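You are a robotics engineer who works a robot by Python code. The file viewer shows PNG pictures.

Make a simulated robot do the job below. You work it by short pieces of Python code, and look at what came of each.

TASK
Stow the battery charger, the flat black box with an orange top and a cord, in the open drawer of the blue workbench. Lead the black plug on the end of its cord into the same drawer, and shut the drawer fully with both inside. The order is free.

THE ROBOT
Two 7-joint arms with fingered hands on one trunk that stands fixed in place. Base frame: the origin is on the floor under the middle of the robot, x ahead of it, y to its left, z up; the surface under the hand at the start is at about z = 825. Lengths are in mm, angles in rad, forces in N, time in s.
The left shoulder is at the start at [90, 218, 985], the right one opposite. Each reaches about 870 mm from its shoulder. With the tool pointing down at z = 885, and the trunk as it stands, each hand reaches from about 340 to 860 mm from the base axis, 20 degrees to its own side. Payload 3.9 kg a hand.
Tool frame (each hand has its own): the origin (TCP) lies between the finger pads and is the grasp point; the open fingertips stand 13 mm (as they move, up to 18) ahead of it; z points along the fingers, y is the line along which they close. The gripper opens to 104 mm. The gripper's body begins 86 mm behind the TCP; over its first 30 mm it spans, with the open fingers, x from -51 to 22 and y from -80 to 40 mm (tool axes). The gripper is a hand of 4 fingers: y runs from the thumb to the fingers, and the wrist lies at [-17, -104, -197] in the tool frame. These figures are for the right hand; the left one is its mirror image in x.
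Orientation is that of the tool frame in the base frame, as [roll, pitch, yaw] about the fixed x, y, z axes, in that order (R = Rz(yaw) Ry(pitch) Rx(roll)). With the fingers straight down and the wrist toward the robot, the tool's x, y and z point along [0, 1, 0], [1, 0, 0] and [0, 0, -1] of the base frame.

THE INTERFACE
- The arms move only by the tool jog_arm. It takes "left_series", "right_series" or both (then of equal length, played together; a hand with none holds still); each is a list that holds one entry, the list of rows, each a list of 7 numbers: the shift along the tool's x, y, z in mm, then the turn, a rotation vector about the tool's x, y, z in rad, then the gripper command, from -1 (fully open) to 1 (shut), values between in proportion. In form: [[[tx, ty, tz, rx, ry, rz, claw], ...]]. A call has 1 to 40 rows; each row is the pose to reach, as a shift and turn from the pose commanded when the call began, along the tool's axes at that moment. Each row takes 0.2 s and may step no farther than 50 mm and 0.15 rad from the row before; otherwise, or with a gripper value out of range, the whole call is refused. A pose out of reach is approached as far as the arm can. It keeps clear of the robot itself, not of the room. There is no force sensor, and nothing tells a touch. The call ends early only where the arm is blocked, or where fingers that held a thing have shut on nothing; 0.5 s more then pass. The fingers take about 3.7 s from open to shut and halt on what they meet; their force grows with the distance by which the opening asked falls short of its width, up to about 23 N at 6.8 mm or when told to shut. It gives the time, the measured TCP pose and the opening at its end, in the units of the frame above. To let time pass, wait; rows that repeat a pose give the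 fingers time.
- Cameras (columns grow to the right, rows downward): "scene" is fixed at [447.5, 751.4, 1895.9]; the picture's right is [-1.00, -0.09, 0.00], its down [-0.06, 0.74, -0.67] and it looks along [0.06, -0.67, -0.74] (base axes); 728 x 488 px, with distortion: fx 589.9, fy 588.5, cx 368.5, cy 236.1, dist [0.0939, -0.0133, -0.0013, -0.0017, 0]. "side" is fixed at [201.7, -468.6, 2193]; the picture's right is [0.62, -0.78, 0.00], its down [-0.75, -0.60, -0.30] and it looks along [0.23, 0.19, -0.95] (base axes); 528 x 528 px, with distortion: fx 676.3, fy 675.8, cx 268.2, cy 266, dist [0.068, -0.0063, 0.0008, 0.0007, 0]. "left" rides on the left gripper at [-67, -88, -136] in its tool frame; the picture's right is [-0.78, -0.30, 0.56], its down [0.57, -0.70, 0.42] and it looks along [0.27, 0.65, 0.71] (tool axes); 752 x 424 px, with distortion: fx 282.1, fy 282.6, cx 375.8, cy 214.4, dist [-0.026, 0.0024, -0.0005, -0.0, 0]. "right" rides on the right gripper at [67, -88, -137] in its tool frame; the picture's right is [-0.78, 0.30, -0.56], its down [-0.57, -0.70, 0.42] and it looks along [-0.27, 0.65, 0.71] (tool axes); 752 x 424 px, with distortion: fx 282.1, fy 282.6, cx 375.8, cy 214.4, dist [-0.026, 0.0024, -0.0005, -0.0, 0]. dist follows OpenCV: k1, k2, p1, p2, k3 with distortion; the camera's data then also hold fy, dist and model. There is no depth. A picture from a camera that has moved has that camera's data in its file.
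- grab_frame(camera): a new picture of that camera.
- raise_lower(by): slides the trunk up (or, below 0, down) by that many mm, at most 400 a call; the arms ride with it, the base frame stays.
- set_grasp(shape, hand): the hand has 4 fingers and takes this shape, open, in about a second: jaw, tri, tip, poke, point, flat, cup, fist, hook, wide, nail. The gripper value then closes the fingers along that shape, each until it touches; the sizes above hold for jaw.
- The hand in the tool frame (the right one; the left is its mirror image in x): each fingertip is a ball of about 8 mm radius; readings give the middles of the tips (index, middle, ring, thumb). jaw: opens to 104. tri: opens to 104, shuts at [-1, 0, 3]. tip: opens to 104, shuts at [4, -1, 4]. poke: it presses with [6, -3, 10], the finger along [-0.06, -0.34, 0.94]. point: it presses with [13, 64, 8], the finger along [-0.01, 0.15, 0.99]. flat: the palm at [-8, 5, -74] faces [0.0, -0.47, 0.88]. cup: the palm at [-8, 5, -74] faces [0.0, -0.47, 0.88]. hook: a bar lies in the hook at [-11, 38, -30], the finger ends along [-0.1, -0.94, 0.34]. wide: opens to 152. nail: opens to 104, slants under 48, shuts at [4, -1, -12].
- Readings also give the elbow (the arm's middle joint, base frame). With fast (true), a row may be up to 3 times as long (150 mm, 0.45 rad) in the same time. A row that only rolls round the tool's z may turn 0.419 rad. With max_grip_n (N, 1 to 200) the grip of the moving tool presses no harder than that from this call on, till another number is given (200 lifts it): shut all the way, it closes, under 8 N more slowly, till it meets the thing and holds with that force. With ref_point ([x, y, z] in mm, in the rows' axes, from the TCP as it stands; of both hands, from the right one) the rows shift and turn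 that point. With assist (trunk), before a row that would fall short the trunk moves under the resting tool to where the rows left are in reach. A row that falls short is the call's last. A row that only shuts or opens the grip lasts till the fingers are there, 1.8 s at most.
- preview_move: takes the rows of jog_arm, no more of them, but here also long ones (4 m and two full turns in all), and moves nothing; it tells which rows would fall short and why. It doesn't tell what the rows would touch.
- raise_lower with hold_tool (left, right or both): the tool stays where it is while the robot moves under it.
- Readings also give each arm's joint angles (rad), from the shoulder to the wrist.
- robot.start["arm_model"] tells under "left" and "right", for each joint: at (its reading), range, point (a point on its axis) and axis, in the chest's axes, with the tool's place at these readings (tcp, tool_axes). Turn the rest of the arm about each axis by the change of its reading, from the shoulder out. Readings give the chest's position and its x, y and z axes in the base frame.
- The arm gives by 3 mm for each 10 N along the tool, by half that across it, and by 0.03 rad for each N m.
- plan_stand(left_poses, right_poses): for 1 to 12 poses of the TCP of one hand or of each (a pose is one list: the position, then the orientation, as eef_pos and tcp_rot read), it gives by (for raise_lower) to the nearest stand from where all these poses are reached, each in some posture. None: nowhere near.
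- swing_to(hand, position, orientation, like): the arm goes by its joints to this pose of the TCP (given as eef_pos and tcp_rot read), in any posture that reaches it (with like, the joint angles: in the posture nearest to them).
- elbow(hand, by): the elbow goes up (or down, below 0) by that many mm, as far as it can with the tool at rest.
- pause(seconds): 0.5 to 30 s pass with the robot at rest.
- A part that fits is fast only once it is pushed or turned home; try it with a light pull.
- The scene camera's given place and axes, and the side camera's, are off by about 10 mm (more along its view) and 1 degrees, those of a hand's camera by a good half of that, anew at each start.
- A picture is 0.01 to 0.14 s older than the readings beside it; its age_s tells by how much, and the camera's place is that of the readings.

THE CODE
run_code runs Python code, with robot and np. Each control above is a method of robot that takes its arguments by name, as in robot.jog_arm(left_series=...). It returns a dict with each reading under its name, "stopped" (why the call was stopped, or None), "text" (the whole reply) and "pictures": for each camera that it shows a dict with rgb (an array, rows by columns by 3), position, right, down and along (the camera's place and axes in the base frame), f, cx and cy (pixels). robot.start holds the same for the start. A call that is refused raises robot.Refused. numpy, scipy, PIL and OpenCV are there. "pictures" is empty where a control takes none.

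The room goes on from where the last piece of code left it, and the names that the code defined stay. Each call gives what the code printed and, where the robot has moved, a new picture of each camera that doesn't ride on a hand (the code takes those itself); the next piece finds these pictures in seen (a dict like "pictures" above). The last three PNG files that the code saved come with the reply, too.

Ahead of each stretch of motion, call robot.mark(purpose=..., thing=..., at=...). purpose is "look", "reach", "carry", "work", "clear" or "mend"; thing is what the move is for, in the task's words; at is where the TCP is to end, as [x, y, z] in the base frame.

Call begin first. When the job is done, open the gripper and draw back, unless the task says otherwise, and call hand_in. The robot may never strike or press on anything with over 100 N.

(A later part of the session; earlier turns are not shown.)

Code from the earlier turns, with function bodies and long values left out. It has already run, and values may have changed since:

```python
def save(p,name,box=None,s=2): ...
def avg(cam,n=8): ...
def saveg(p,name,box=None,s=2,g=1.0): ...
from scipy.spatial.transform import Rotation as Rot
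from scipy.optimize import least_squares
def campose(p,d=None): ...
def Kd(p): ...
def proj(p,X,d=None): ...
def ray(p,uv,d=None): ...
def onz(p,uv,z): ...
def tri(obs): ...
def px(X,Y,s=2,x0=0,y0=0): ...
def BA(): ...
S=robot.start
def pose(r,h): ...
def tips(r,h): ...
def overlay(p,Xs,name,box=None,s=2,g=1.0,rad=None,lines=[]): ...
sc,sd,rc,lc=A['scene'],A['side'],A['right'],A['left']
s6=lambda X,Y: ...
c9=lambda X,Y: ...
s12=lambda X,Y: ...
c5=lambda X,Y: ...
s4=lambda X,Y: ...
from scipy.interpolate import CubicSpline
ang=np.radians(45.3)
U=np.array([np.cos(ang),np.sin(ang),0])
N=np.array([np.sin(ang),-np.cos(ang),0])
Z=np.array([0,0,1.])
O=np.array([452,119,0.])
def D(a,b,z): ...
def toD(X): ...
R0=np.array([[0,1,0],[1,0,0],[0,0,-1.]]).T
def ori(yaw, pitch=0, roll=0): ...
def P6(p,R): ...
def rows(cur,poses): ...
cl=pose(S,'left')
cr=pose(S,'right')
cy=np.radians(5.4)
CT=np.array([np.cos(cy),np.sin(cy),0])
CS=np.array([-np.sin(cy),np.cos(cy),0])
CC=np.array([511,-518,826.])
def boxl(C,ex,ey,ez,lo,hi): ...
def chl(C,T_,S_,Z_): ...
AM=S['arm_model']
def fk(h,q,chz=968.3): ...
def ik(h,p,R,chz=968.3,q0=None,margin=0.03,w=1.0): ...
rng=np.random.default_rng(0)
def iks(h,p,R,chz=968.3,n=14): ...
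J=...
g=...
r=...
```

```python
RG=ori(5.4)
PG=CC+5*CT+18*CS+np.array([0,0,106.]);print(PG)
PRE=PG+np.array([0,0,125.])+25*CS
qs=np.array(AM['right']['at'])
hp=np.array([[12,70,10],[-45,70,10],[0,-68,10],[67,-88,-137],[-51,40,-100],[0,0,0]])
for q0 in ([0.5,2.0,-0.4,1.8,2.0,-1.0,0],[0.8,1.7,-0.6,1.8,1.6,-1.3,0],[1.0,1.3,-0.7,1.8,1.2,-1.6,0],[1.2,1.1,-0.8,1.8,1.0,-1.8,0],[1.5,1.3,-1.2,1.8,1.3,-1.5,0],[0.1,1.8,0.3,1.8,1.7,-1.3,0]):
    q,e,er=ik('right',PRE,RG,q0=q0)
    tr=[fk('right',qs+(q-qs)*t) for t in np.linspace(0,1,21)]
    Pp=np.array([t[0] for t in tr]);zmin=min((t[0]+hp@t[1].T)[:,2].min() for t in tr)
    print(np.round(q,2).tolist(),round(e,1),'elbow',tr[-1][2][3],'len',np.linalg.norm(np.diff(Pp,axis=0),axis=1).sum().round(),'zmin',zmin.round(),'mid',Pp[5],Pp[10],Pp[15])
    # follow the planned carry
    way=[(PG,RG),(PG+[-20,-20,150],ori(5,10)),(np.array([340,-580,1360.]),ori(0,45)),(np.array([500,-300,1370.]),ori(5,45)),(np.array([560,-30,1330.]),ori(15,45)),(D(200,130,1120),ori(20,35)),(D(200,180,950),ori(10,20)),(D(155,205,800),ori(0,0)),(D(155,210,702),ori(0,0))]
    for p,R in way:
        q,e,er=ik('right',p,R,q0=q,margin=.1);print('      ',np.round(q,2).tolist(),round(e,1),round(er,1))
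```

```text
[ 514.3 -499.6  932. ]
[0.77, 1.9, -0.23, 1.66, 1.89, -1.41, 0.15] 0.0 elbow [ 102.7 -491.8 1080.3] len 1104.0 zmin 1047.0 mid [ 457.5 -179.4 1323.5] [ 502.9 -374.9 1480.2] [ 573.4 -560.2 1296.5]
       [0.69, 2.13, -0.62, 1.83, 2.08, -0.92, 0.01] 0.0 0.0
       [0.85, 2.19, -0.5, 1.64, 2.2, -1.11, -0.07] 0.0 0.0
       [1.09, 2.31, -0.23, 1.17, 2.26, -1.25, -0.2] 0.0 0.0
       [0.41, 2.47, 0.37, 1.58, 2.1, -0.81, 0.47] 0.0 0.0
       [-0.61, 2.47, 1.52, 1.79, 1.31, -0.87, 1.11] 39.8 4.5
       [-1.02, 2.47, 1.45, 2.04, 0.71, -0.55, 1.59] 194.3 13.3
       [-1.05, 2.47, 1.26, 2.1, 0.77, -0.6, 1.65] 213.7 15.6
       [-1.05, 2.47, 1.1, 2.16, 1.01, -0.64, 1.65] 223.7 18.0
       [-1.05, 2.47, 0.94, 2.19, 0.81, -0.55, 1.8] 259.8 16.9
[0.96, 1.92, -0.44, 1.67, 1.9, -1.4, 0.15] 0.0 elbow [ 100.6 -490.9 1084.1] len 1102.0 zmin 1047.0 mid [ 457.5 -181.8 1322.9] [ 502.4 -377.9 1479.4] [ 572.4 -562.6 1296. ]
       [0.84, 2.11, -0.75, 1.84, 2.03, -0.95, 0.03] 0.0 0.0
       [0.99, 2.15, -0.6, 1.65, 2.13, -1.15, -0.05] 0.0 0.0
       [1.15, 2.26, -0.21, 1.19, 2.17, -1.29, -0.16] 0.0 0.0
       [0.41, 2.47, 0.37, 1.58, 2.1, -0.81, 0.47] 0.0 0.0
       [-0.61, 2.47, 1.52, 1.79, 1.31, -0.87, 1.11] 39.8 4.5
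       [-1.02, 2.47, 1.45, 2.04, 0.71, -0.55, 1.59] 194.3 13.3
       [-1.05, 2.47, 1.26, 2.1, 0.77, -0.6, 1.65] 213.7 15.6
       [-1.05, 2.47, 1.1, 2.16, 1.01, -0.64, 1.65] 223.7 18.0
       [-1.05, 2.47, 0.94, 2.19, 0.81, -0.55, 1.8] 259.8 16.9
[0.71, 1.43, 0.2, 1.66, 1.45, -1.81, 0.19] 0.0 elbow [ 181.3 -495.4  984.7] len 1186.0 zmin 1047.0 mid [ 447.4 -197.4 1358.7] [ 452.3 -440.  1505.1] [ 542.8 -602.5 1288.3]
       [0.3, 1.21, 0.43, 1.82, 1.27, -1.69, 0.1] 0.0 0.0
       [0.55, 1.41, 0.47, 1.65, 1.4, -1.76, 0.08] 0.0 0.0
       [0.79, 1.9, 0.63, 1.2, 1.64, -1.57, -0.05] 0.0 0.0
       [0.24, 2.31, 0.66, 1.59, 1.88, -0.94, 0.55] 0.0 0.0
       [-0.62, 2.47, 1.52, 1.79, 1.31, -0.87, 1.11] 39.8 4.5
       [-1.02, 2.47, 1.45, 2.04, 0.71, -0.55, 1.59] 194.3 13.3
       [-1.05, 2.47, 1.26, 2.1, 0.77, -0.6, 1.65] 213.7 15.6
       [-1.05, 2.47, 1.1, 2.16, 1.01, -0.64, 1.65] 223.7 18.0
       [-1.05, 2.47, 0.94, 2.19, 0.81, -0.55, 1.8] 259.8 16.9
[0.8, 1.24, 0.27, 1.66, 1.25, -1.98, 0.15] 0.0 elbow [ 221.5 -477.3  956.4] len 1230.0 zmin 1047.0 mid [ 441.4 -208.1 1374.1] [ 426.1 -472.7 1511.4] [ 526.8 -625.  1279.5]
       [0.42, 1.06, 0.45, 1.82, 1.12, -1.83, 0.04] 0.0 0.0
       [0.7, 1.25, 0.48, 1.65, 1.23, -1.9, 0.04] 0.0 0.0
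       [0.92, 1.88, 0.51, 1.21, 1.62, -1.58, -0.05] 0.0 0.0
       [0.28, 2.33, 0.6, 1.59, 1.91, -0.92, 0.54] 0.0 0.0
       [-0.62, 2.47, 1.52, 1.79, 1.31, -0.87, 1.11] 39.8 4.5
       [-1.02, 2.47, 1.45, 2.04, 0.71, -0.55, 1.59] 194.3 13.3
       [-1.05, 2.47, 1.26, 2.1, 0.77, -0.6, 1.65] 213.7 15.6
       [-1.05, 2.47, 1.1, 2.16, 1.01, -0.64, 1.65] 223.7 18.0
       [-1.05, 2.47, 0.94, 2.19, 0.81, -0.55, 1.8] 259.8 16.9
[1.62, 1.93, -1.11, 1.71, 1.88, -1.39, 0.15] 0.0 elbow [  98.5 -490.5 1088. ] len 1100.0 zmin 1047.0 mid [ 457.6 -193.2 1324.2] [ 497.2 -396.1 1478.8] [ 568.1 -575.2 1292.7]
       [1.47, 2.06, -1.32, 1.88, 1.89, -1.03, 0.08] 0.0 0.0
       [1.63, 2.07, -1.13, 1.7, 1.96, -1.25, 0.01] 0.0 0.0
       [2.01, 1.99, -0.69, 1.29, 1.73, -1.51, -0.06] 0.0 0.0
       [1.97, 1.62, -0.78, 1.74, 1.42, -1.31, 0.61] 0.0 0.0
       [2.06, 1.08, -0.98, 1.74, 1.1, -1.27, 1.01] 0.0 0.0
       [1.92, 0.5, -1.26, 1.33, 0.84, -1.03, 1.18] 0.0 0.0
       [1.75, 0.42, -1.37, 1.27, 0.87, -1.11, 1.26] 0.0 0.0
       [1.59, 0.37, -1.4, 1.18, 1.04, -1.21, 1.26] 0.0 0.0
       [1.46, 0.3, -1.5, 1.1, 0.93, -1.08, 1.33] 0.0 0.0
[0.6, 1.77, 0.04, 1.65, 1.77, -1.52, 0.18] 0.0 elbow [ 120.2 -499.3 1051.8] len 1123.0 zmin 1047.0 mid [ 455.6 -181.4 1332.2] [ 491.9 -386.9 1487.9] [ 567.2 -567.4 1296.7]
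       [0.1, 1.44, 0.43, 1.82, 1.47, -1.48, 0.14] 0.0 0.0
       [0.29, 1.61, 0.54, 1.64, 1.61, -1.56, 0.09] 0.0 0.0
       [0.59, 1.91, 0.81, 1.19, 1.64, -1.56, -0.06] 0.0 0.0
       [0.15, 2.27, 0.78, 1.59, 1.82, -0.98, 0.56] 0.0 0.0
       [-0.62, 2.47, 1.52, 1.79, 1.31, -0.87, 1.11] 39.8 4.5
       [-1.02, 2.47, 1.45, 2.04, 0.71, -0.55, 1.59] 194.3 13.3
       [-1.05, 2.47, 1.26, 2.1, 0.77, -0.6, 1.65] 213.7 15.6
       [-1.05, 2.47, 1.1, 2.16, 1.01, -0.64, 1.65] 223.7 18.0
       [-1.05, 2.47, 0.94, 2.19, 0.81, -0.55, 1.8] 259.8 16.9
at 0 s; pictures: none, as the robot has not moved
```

```python
def RR(R,roll): return R@Rot.from_euler('y',roll,degrees=True).as_matrix()
for roll in (-45,-30,-15,15,30,45):
    way=[(PRE,RG),(PG,RG),(PG+[-20,-20,150],ori(5,10)),(np.array([340,-580,1360.]),ori(-10,40)),(np.array([500,-300,1370.]),ori(-10,40)),(np.array([560,-30,1330.]),ori(0,40)),(D(190,130,1120),ori(0,35)),(D(180,180,950),ori(-10,20)),(D(100,205,800),ori(-40,0)),(D(100,210,702),ori(-40,0))]
    r=robot.preview_move(right_series=[rows(cr,[(p,RR(R,roll),-1) for p,R in way])]);print(roll,RR(RG,roll)[:,2].round(2).tolist(),r['text'].split('\n')[0])
print()
for roll in (-20,0,20):
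  for q0 in ([1.5,2.0,-1.0,1.5,-1.1,1.4,-2.9],[2.2,1.7,-1.6,1.5,-1.1,1.2,-2.8],[2.5,1.2,-2.0,1.5,-1.0,1.0,-2.6],[2.6,0.8,-2.3,1.5,-0.8,1.0,-2.4]):
    q,e,er=ik('right',PRE,RR(RG,roll),q0=q0,margin=.1)
    tr=[fk('right',qs+(q-qs)*t) for t in np.linspace(0,1,21)]
    Pp=np.array([t[0] for t in tr]);zmin=min((t[0]+hp@t[1].T)[:,2].min() for t in tr)
    q2,e2,er2=ik('right',PG,RR(RG,roll),q0=q,margin=.1)
    print(roll,np.round(q,2).tolist(),round(e,1),round(er,1),'elbow',tr[-1][2][3],'len',np.linalg.norm(np.diff(Pp,axis=0),axis=1).sum().round(),'zmin',zmin.round(),np.round(q2,2).tolist(),round(e2,1),round(er2,1))
```

```text
-45 [0.07, -0.7, -0.71] right hand would fall short: row 1, 2, 3, 4, 5, 6, 7, 8, 9, 10 (row 1: joint 7 at its end (1 is at the shoulder); short by 118.0 mm and 0.471 rad; no clear posture reaches the last pose from here; with assist the robot looks for a place from which the rows are in reach)
-30 [0.05, -0.5, -0.87] right hand would fall short: row 1, 2, 3, 4, 5, 6, 7, 8, 9, 10 (row 1: joint 7 at its end (1 is at the shoulder); short by 117.0 mm and 0.314 rad; no clear posture reaches the last pose from here; it does with the tool turned by [0.401, -0.332, 0.0] rad about the base axes; with assist the robot looks for a place from which the rows are in reach)
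-15 [0.02, -0.26, -0.97] right hand would fall short: row 1, 2, 3, 4, 5, 6, 7, 8, 9, 10 (row 1: joint 7 at its end (1 is at the shoulder); short by 115.0 mm and 0.157 rad; another posture of the arm reaches the last pose; with assist the robot looks for a place from which the rows are in reach)
15 [-0.02, 0.26, -0.97] right hand would fall short: row 1, 2, 3, 4, 5, 7, 8, 9, 10 (row 1: joint 7 at its end (1 is at the shoulder); short by 83.0 mm and 0.105 rad; another posture of the arm reaches the last pose; with assist the robot looks for a place from which the rows are in reach)
30 [-0.05, 0.5, -0.87] right hand would fall short: row 1, 2, 3, 4, 5, 7, 8, 9, 10 (row 1: joint 7 at its end (1 is at the shoulder); short by 61.0 mm and 0.14 rad; another posture of the arm reaches the last pose; with assist the robot looks for a place from which the rows are in reach)
45 [-0.07, 0.7, -0.71] right hand would fall short: row 1, 2, 3, 4, 5 (row 1: joint 7 at its end (1 is at the shoulder); short by 43.0 mm and 0.175 rad; another posture of the arm reaches the last pose; with assist the robot looks for a place from which the rows are in reach)

-20 [2.87, 1.86, -2.4, 1.71, -1.73, 1.37, -2.9] 48.8 12.5 elbow [ 102.5 -482.5 1109. ] len 195.0 zmin 1023.0 [0.59, 2.16, -0.54, 1.85, -1.59, 0.89, -2.9] 31.6 9.7
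-20 [2.87, 1.86, -2.4, 1.71, -1.73, 1.37, -2.9] 48.8 12.5 elbow [ 102.5 -482.5 1109. ] len 195.0 zmin 1023.0 [0.59, 2.16, -0.54, 1.85, -1.59, 0.89, -2.9] 31.6 9.7
-20 [2.87, 1.86, -2.4, 1.71, -1.73, 1.37, -2.9] 48.8 12.5 elbow [ 102.5 -482.5 1109. ] len 195.0 zmin 1023.0 [0.59, 2.16, -0.54, 1.85, -1.59, 0.89, -2.9] 31.6 9.7
-20 [2.87, 1.86, -2.4, 1.71, -1.73, 1.37, -2.9] 48.8 12.5 elbow [ 102.6 -482.5 1109. ] len 195.0 zmin 1023.0 [0.59, 2.16, -0.54, 1.85, -1.59, 0.89, -2.9] 31.6 9.7
0 [2.37, 1.96, -1.88, 1.62, -1.46, 1.37, -2.9] 52.2 14.0 elbow [  92.6 -491.9 1084.4] len 183.0 zmin 1032.0 [2.12, 2.06, -1.94, 1.77, -1.55, 1.08, -2.9] 49.1 14.4
0 [2.39, 1.96, -1.9, 1.62, -1.46, 1.37, -2.9] 52.2 14.0 elbow [  92.6 -491.9 1084.2] len 184.0 zmin 1032.0 [2.12, 2.06, -1.94, 1.77, -1.55, 1.08, -2.9] 49.1 14.4
0 [2.4, 1.96, -1.91, 1.62, -1.46, 1.37, -2.9] 52.2 14.0 elbow [  92.5 -492.  1084.2] len 184.0 zmin 1032.0 [2.12, 2.06, -1.94, 1.77, -1.55, 1.08, -2.9] 49.1 14.4
0 [2.4, 1.96, -1.91, 1.62, -1.46, 1.37, -2.9] 52.2 14.0 elbow [  92.5 -492.  1084.1] len 184.0 zmin 1032.0 [2.12, 2.06, -1.94, 1.77, -1.55, 1.08, -2.9] 49.1 14.4
20 [0.59, 1.42, 0.34, 1.36, -1.58, 1.76, -2.9] 48.9 10.8 elbow [ 168.9 -499.6  971.5] len 178.0 zmin 1030.0 [0.12, 1.38, 0.48, 1.54, -1.58, 1.5, -2.9] 58.1 14.7
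20 [2.87, 2.08, -2.36, 1.51, -1.27, 1.39, -2.9] 54.9 14.2 elbow [  84.2 -499.2 1049.1] len 221.0 zmin 1030.0 [2.81, 2.27, -2.47, 1.65, -1.46, 1.26, -2.9] 61.3 17.2
20 [2.87, 2.08, -2.36, 1.51, -1.27, 1.39, -2.9] 54.9 14.2 elbow [  84.2 -499.2 1049.1] len 221.0 zmin 1030.0 [2.81, 2.27, -2.47, 1.65, -1.46, 1.26, -2.9] 61.3 17.2
20 [2.87, 2.08, -2.36, 1.51, -1.27, 1.39, -2.9] 54.9 14.2 elbow [  84.2 -499.2 1049.1] len 221.0 zmin 1030.0 [2.81, 2.27, -2.47, 1.65, -1.46, 1.26, -2.9] 61.3 17.2
at 0 s; pictures: scene, side
```

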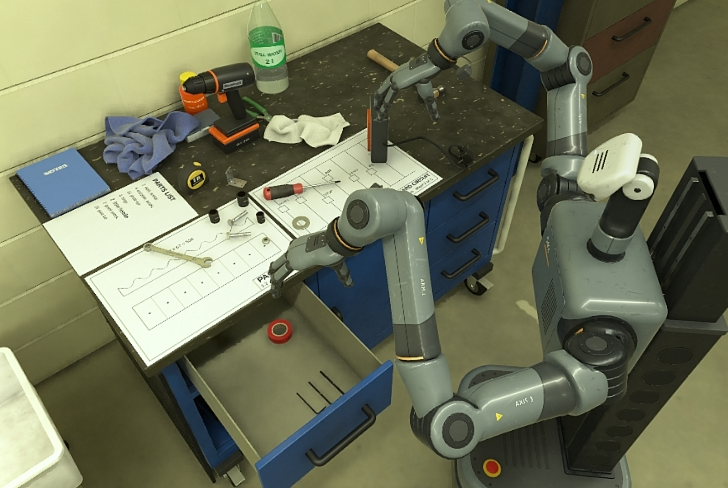

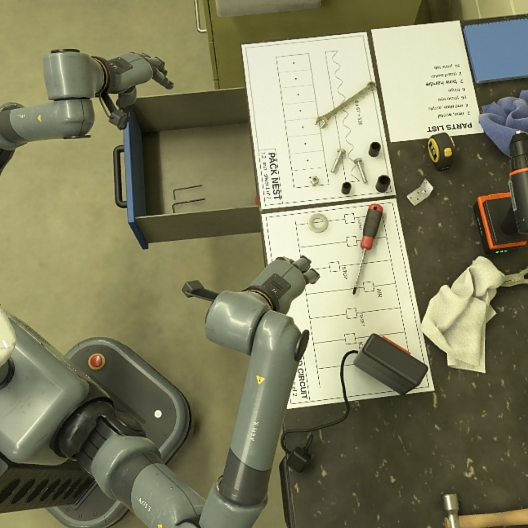

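```python
PRE=PG+np.array([0,0,140.])+25*CS
q,e,er=ik('right',PRE,RG,q0=[1.8,1.85,-1.25,1.72,1.8,-1.45,0.15]);print(np.round(q,2).tolist(),e)
robot.mark(purpose='reach',thing='battery charger',at=[float(v) for v in PG])
try:
    r=robot.swing_to(hand='right',position=[float(v) for v in PRE],orientation=P6(PRE,RG)[3:],like=[float(v) for v in q]);print(r['text'])
    def grab(c,n=4):
        p=avg(c,n);p['cam']=c;return p
    r1=grab('right');overlay(r1,tips(r,'right'),'a.png',None,2,0.7,lines=chl(CC,CT,CS,Z))
except robot.Refused as ex: print('refused',ex)
```

```text
[1.8, 1.9, -1.25, 1.67, 1.87, -1.43, 0.14] 0.00019028443561413006
t: 5.0
left_eef_pos: [583.1, 138.3, 1071.0]
left_tcp_rot: [-3.14, 0.0, 1.57]
left_finger_gap: 103.6
left_shape: jaw
left_fingertips: [[-11.9, 58.8, 2.6], [11.1, 60.5, 4.0], [34.9, 59.2, -0.3], [0.0, -60.1, 1.1]]
left_joint angles: [1.395, 0.817, -0.466, 1.784, 1.07, -2.011, 0.913]
left_elbow: [348.7, 348.9, 1003.3]
right_eef_pos: [511.9, -474.8, 1071.3]
right_tcp_rot: [3.141, -0.004, 1.668]
right_finger_gap: 103.7
right_shape: jaw
right_fingertips: [[11.7, 58.8, 3.0], [-11.1, 60.0, 4.2], [-35.3, 60.0, -0.1], [-0.2, -60.2, 1.1]]
right_joint angles: [1.649, 1.906, -1.094, 1.67, 1.88, -1.431, 0.141]
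right_elbow: [104.8, -490.5, 1087.3]
trunk travel left (down, up): [-421.0, 519.0]
chest position: [-0.4, -0.7, 968.0]
chest axes: [[1.0, 0.0, -0.0006], [0.0, 1.0, 0.0001], [0.0006, -0.0001, 1.0]]
at 5 s; pictures: scene, side, a.png
```

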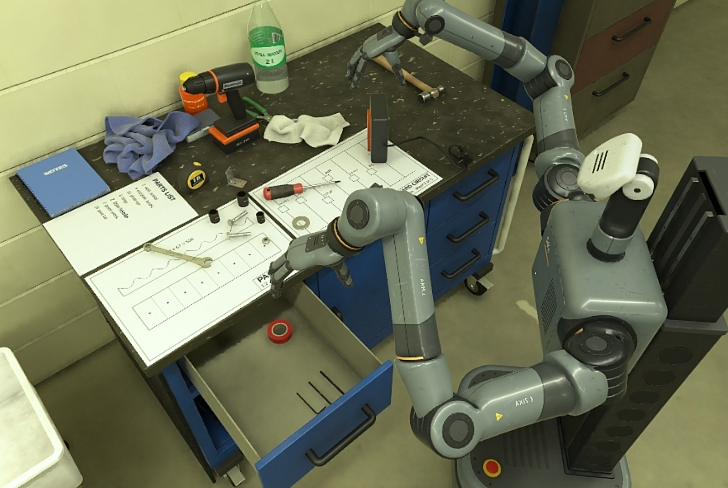

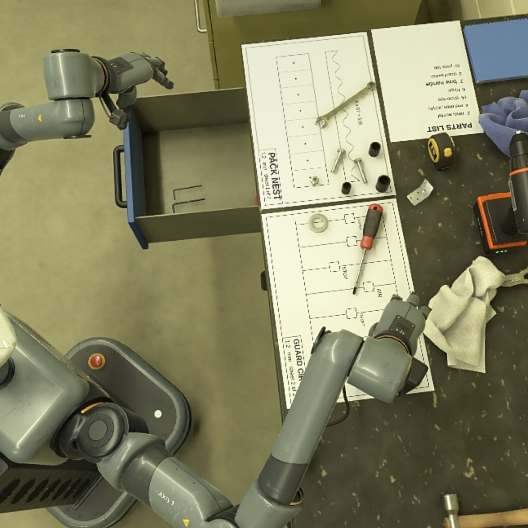

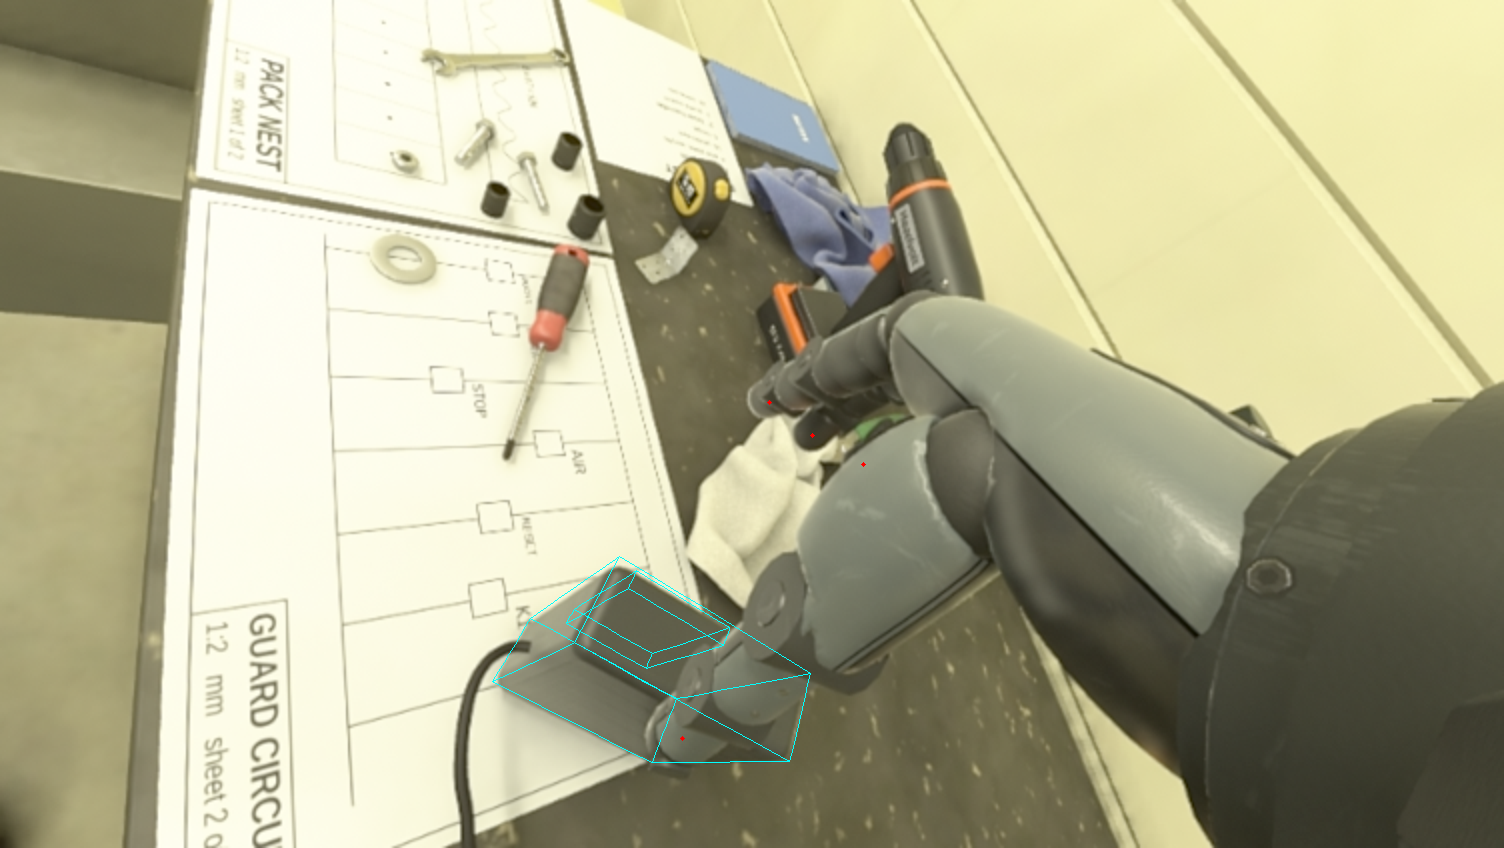

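```python
CMD={'right':(PRE.copy(),RG.copy()),'left':pose(r,'left')}
GR={'right':-1,'left':-1}
LW=(D(143,-135,690),ori(-44.7,20))
for roll in (0,15):
  for fin in [(D(155,210,702),0),(D(140,211,702),45),(D(105,210,702),-45)]:
    way=[(PG,RG),(PG+[-20,-20,150],ori(5,10)),(np.array([340,-580,1360.]),ori(0,45)),(np.array([500,-300,1370.]),ori(5,45)),(np.array([560,-30,1330.]),ori(10,45)),(D(190,170,1120),ori(10,40)),(D(185,160,950),ori(10,20)),(fin[0]+[0,0,100],ori(fin[1])),(fin[0],ori(fin[1]))]
    L=[(D(143,-140,900),LW[1],-1)]+[(LW[0],LW[1],-1)]*(len(way)-1)
    pr=robot.preview_move(right_series=[rows(CMD['right'],[(p,RR(R,roll),-1) for p,R in way])],left_series=[rows(CMD['left'],L)]);print(roll,fin[1],[l for l in pr['text'].split('\n') if 'fingertips' not in l])
```

```text
0 0 ['every row is in reach']
0 45 ['every row is in reach']
0 -45 ['every row is in reach']
15 0 ['every row is in reach']
15 45 ['every row is in reach']
15 -45 ['every row is in reach']
at 5 s; pictures: scene, side
```

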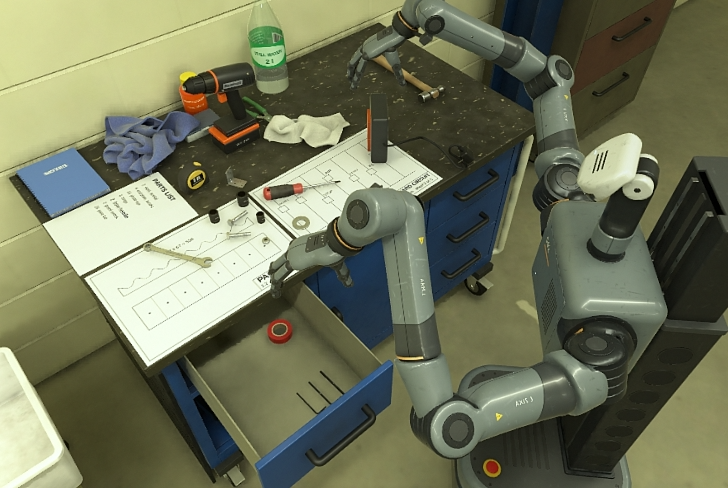

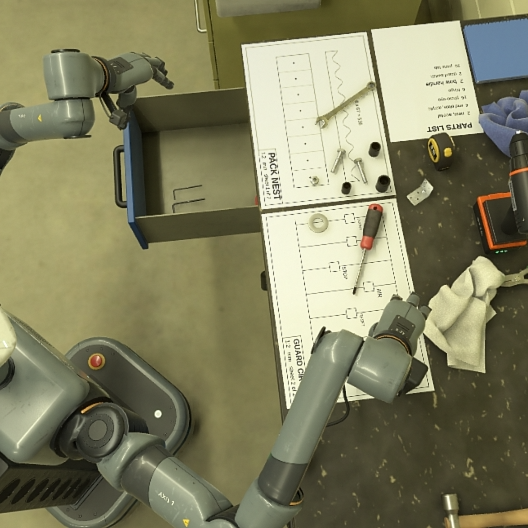

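```python
from scipy.spatial.transform import RotationSpline
def path(cur,way,n,g0,g1=None,prof='cos'):
    # smooth path through waypoints [(p,R)...] in n rows
    if g1 is None: g1=g0
    Ps=np.array([cur[0]]+[np.array(w[0],float) for w in way]);Rs=Rot.from_matrix([cur[1]]+[w[1] for w in way])
    d=np.linalg.norm(np.diff(Ps,axis=0),axis=1)+1e-3+30*(Rs[1:]*Rs[:-1].inv()).magnitude()
    s=np.r_[0,np.cumsum(d)]/d.sum()
    cs=CubicSpline(s,Ps,bc_type='natural');rv=CubicSpline(s,(Rs*Rs[0].inv()).as_rotvec(),bc_type='natural')
    t=np.arange(1,n+1)/n
    u={'cos':(1-np.cos(np.pi*t))/2,'mj':10*t**3-15*t**4+6*t**5,'lin':t}[prof]
    return [(cs(x),(Rot.from_rotvec(rv(x))*Rs[0]).as_matrix(),g0+(g1-g0)*tt) for x,tt in zip(u,t)]
def show(r):
    print('t',r['t'],'stopped',r['stopped'])
    for h in('left','right'): print(h,r[h+'_eef_pos'],toD(r[h+'_eef_pos']),r[h+'_tcp_rot'],'gap',r[h+'_finger_gap'],'cmd',CMD[h][0],'q',r[h+'_joint angles'],'elbow',r[h+'_elbow'],'tips',r[h+'_fingertips'])
    print(r['chest position'],[ (k,v) for k,v in r.items() if k not in S])
def go(right=None,left=None,preview=False,**kw):
    a={}
    if right: a['right_series']=[rows(CMD['right'],right)]
    if left: a['left_series']=[rows(CMD['left'],left)]
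    if preview:
        t=[l for l in robot.preview_move(**a)['text'].split('\n') if 'fingertips' not in l];print(t);return t==['every row is in reach']
    r=robot.jog_arm(**a,**kw)
    for h,ps in(('right',right),('left',left)):
        if ps:
            CMD[h]=(np.array(ps[-1][0]),ps[-1][1]);GR[h]=ps[-1][2]
            if r['stopped']: CMD[h]=pose(r,h)
    show(r);return r
PG=CC+5*CT+19*CS+np.array([0,0,113.])
robot.mark(purpose='reach',thing='battery charger',at=[float(v) for v in PG])
r=go(right=path(CMD['right'],[(PG+[0,0,55]+5*CS,RG),(PG,RG)],8,-1,-0.4))
r1=grab('right');overlay(r1,tips(r,'right'),'a.png',None,2,0.7,lines=chl(CC,CT,CS,Z))
s1=grab('scene');overlay(s1,tips(r,'right'),'b.png',(340,50,450,175),9,0.6)
```

```text
t 7.1 stopped None
left [582.6, 138.1, 1071.3] [ 105.4   79.4 1071.3] [3.141, 0.0, 1.57] gap 103.6 cmd [ 583.1  138.3 1071. ] q [1.395, 0.817, -0.466, 1.784, 1.07, -2.011, 0.913] elbow [348.7, 348.9, 1003.3] tips [[-11.9, 58.8, 2.6], [11.1, 60.5, 4.0], [34.9, 59.2, -0.3], [0.0, -60.1, 1.1]]
right [514.4, -498.6, 938.4] [-395.1  478.8  938.4] [3.141, -0.002, 1.67] gap 75.6 cmd [ 514.2 -498.6  939. ] q [1.429, 2.059, -1.26, 1.866, 1.906, -1.038, 0.07] elbow [63.0, -491.3, 1084.3] tips [[10.9, 44.3, 4.6], [-10.7, 44.3, 3.7], [-33.4, 43.7, 0.4], [0.3, -43.2, 4.8]]
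[-0.9, -0.7, 968.1] [("right joints allow a turn about the tool's z of", [2.967, -1.571])]
at 7 s; pictures: scene, side, a.png, b.png
```

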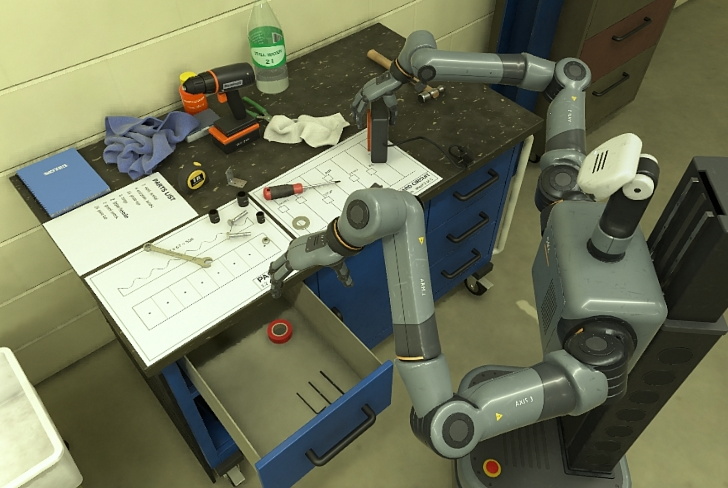

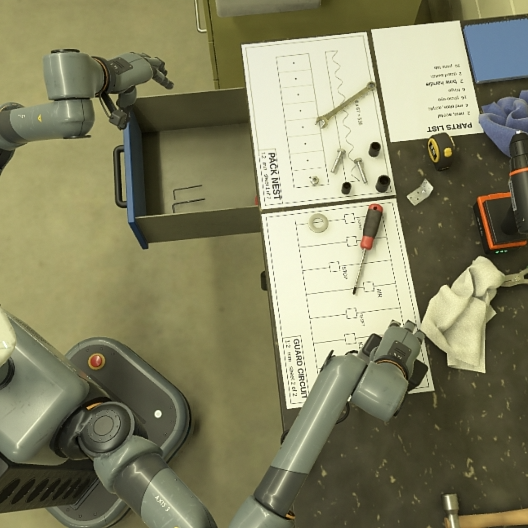

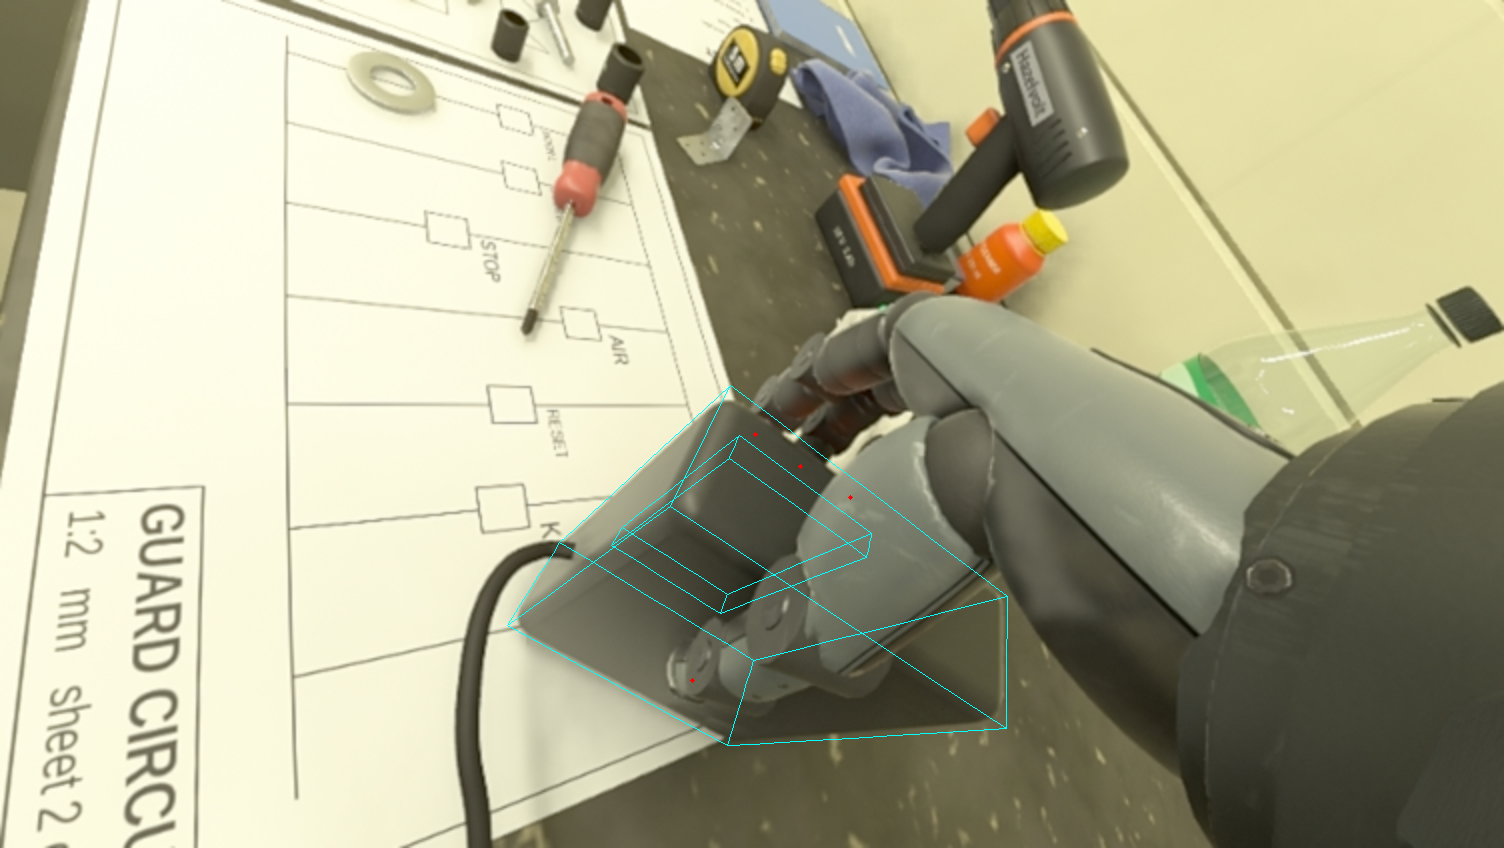

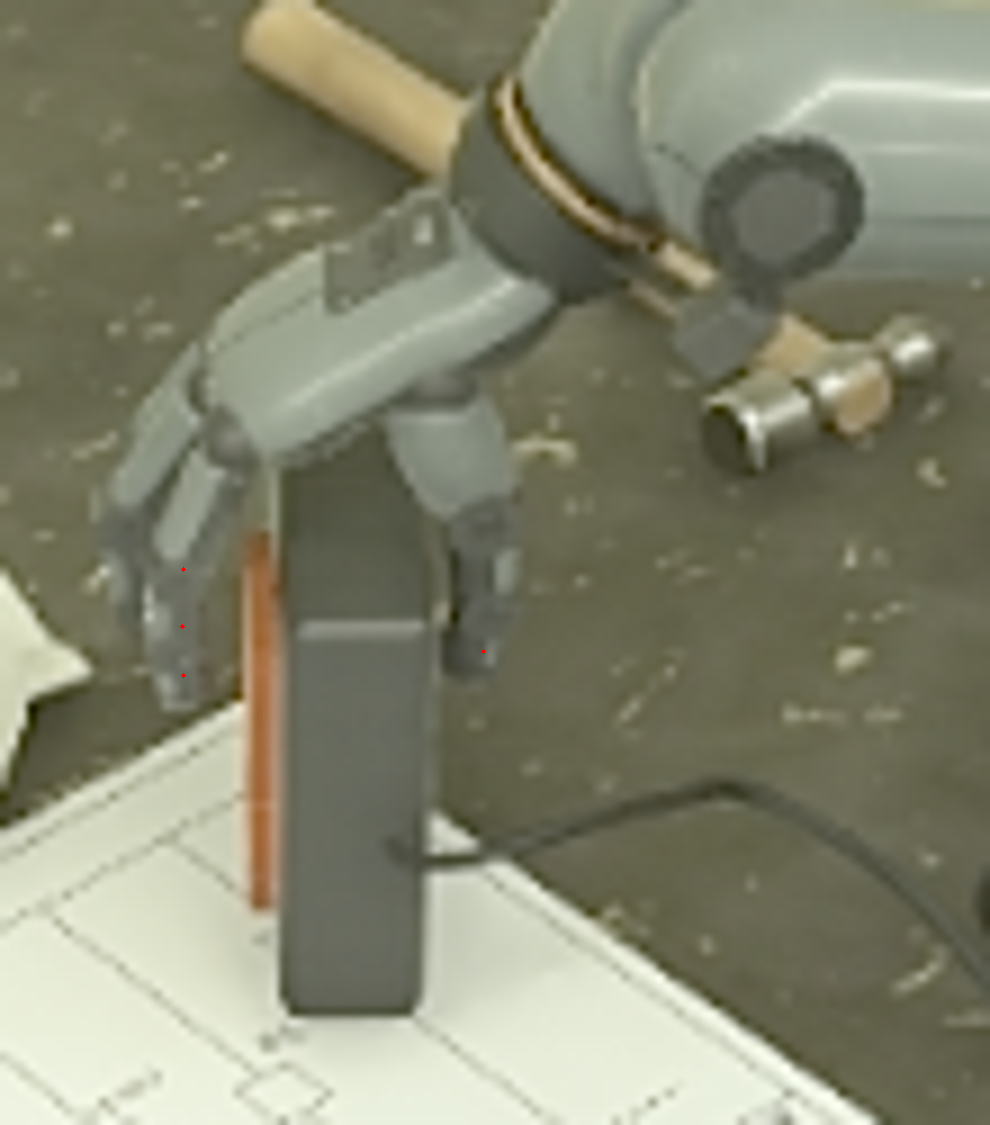

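```python
PG2=PG-1.5*CT
r=go(right=[(PG2,RG,-0.2),(PG2,RG,1)])
r1=grab('right');overlay(r1,tips(r,'right'),'a.png',None,2,0.7,lines=chl(CC,CT,CS,Z))
s1=grab('scene');overlay(s1,tips(r,'right'),'b.png',(340,50,450,175),9,0.6)
```

```text
t 8.8 stopped None
left [582.7, 138.2, 1071.2] [ 105.6   79.4 1071.2] [3.141, 0.0, 1.57] gap 103.6 cmd [ 583.1  138.3 1071. ] q [1.395, 0.817, -0.466, 1.784, 1.07, -2.011, 0.913] elbow [348.7, 348.9, 1003.3] tips [[-11.9, 58.8, 2.6], [11.1, 60.5, 4.0], [34.9, 59.2, -0.3], [0.0, -60.1, 1.1]]
right [513.3, -499.5, 939.0] [-396.5  478.6  939. ] [3.141, -0.004, 1.67] gap 45.6 cmd [ 512.7 -498.8  939. ] q [1.429, 2.065, -1.26, 1.869, 1.909, -1.042, 0.066] elbow [63.2, -489.7, 1082.1] tips [[10.0, 31.0, 4.1], [-10.1, 30.8, 3.7], [-32.2, 31.1, 0.0], [0.3, -34.0, 2.4]]
[-0.8, -0.6, 968.1] [("right joints allow a turn about the tool's z of", [2.967, -1.571])]
at 9 s; pictures: scene, side, a.png, b.png
```

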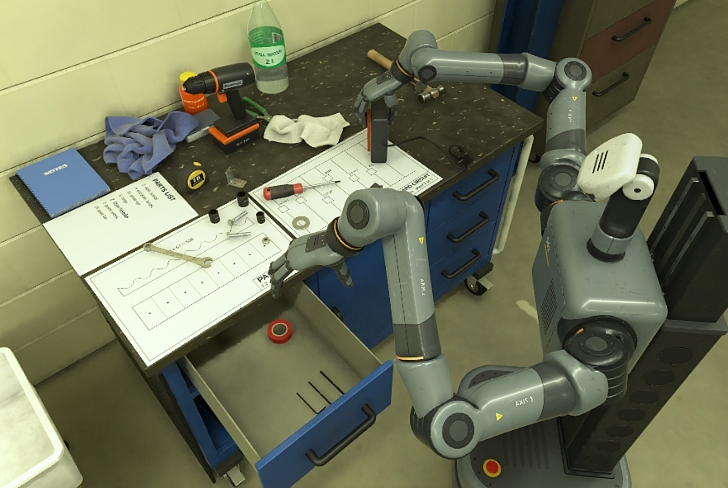

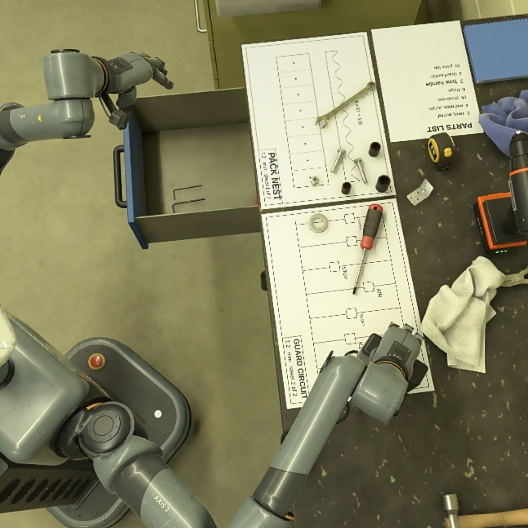

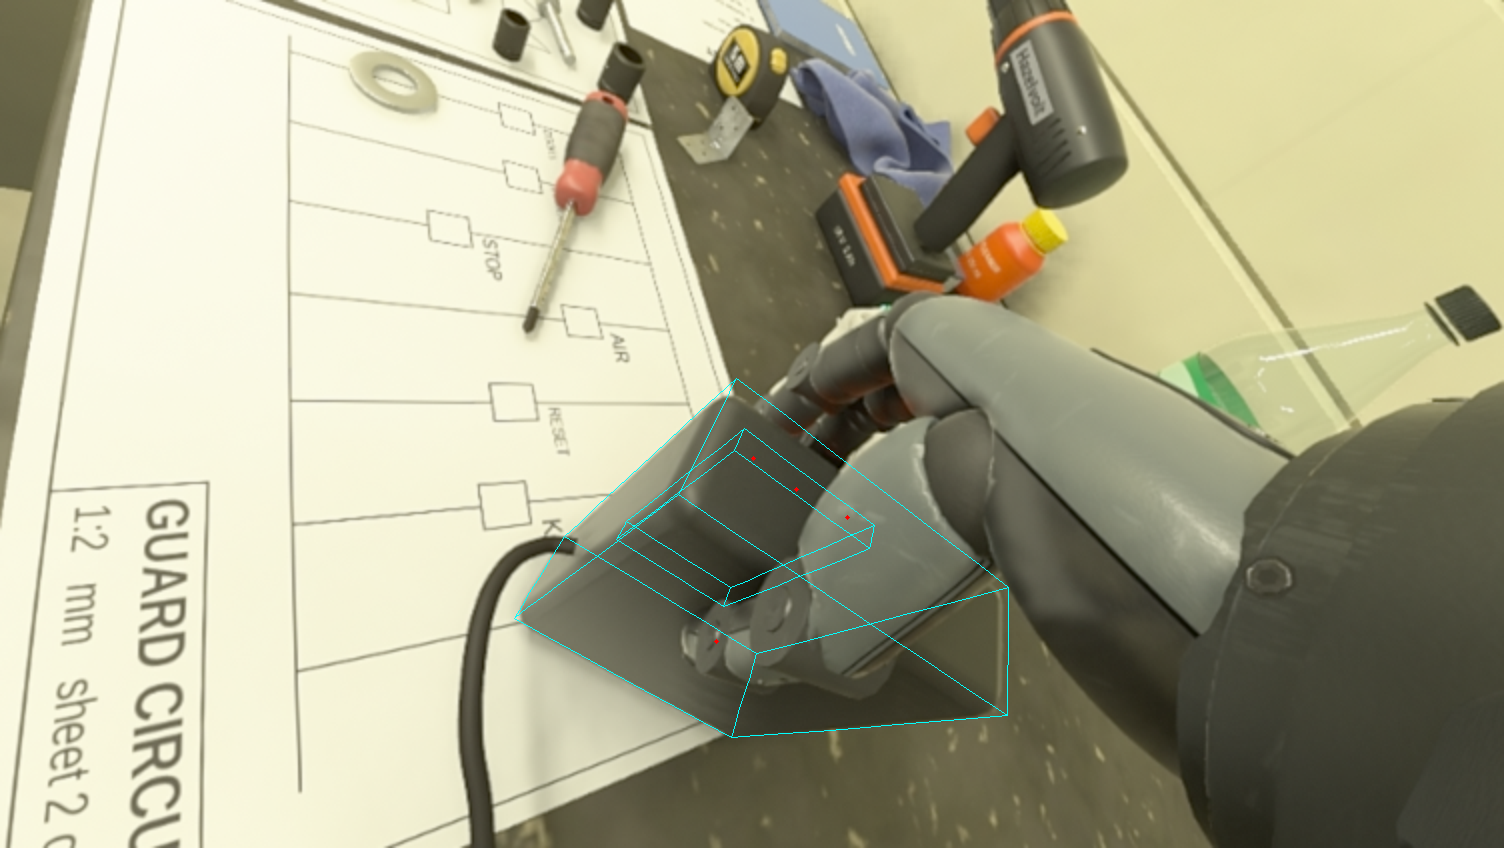

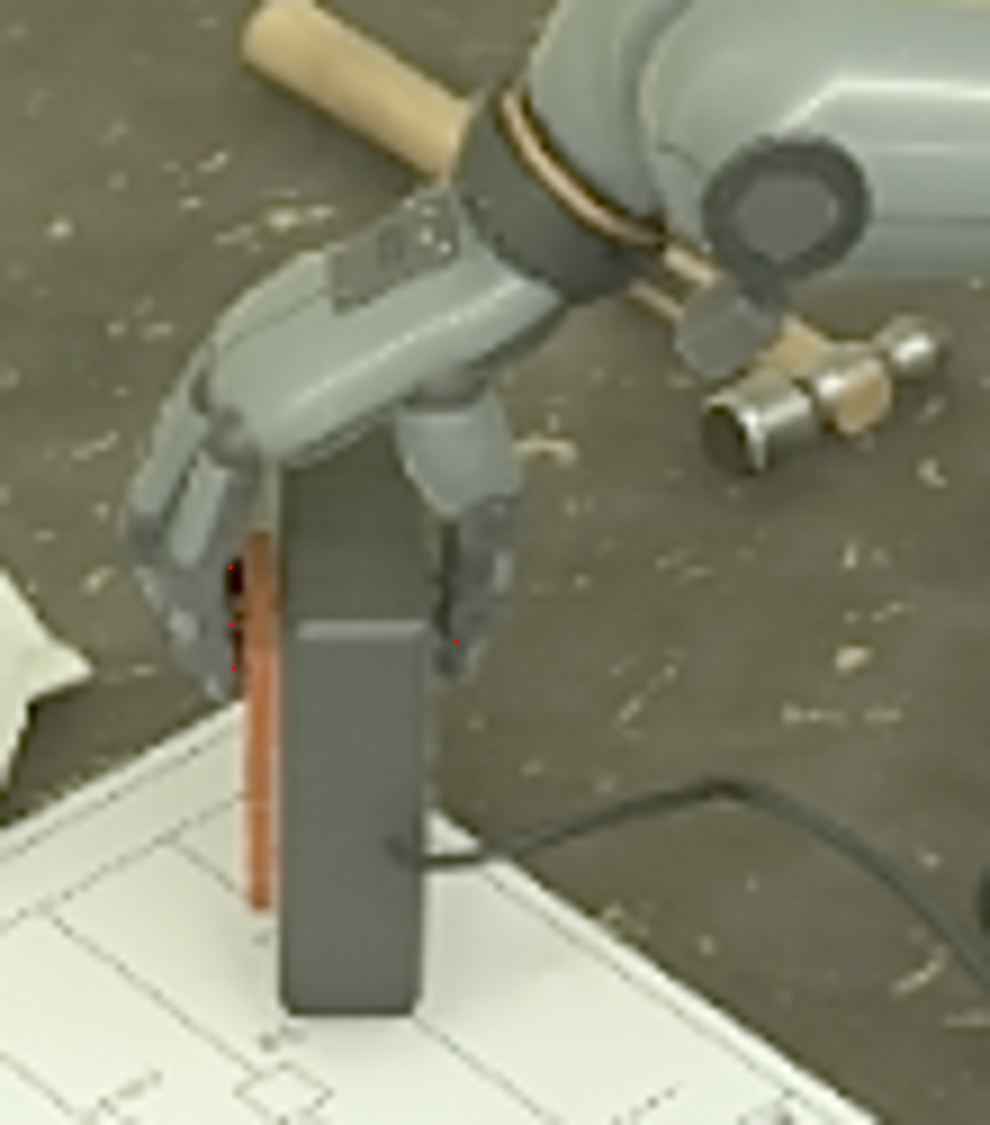

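```python
gp,gR=pose(r,'right')
CH_T=(gR.T@(CC-gp),gR.T@CT,gR.T@CS,gR.T@Z);print(CH_T)
def held(p,R): return p+R@CH_T[0],R@CH_T[1],R@CH_T[2],R@CH_T[3]
ex=tri([(r1,px(576,547)),(s1,px(392,848,9,340,50))]);print('exit',ex)
EX_T=gR.T@(ex[0]-gp);print(EX_T)
rg0=r1
robot.mark(purpose='carry',thing='battery charger',at=[float(v) for v in D(155,210,709)])
r=go(right=path(CMD['right'],[(PG2+[-3,-3,45],RG)],5,1))
r1=grab('right');overlay(r1,tips(r,'right'),'a.png',None,2,0.7,lines=chl(*held(*pose(r,'right'))))
s1=grab('scene');overlay(s1,tips(r,'right'),'b.png',(340,40,490,180),8,0.6,lines=chl(*held(*pose(r,'right'))))
```

```text
(array([-18.6,  -4.2, 112.9]), array([-0.,  1.,  0.]), array([1., 0., 0.]), array([ 0.,  0., -1.]))
exit (array([ 494.5, -458.5,  895.4]), array([0.5, 0.5]))
[ 42.5 -14.6  43.8]
t 10.8 stopped None
left [583.3, 135.9, 1071.0] [ 104.4   81.4 1071. ] [-3.14, 0.0, 1.57] gap 103.6 cmd [ 583.1  138.3 1071. ] q [1.395, 0.817, -0.466, 1.782, 1.07, -2.011, 0.913] elbow [348.7, 348.9, 1003.3] tips [[-11.9, 58.8, 2.6], [11.1, 60.5, 4.0], [34.9, 59.2, -0.3], [0.0, -60.1, 1.1]]
right [509.8, -501.7, 982.7] [-400.5  477.7  982.7] [3.139, -0.006, 1.67] gap 43.7 cmd [ 509.7 -501.8  984. ] q [1.471, 2.044, -1.183, 1.798, 1.934, -1.169, 0.058] elbow [67.0, -490.8, 1086.3] tips [[10.1, 31.0, 3.8], [-10.1, 30.8, 3.7], [-32.2, 31.1, 0.0], [0.3, -34.0, 2.4]]
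[0.5, 0.1, 968.6] [("right joints allow a turn about the tool's z of", [1.745, -1.396])]
at 11 s; pictures: scene, side, a.png, b.png
```

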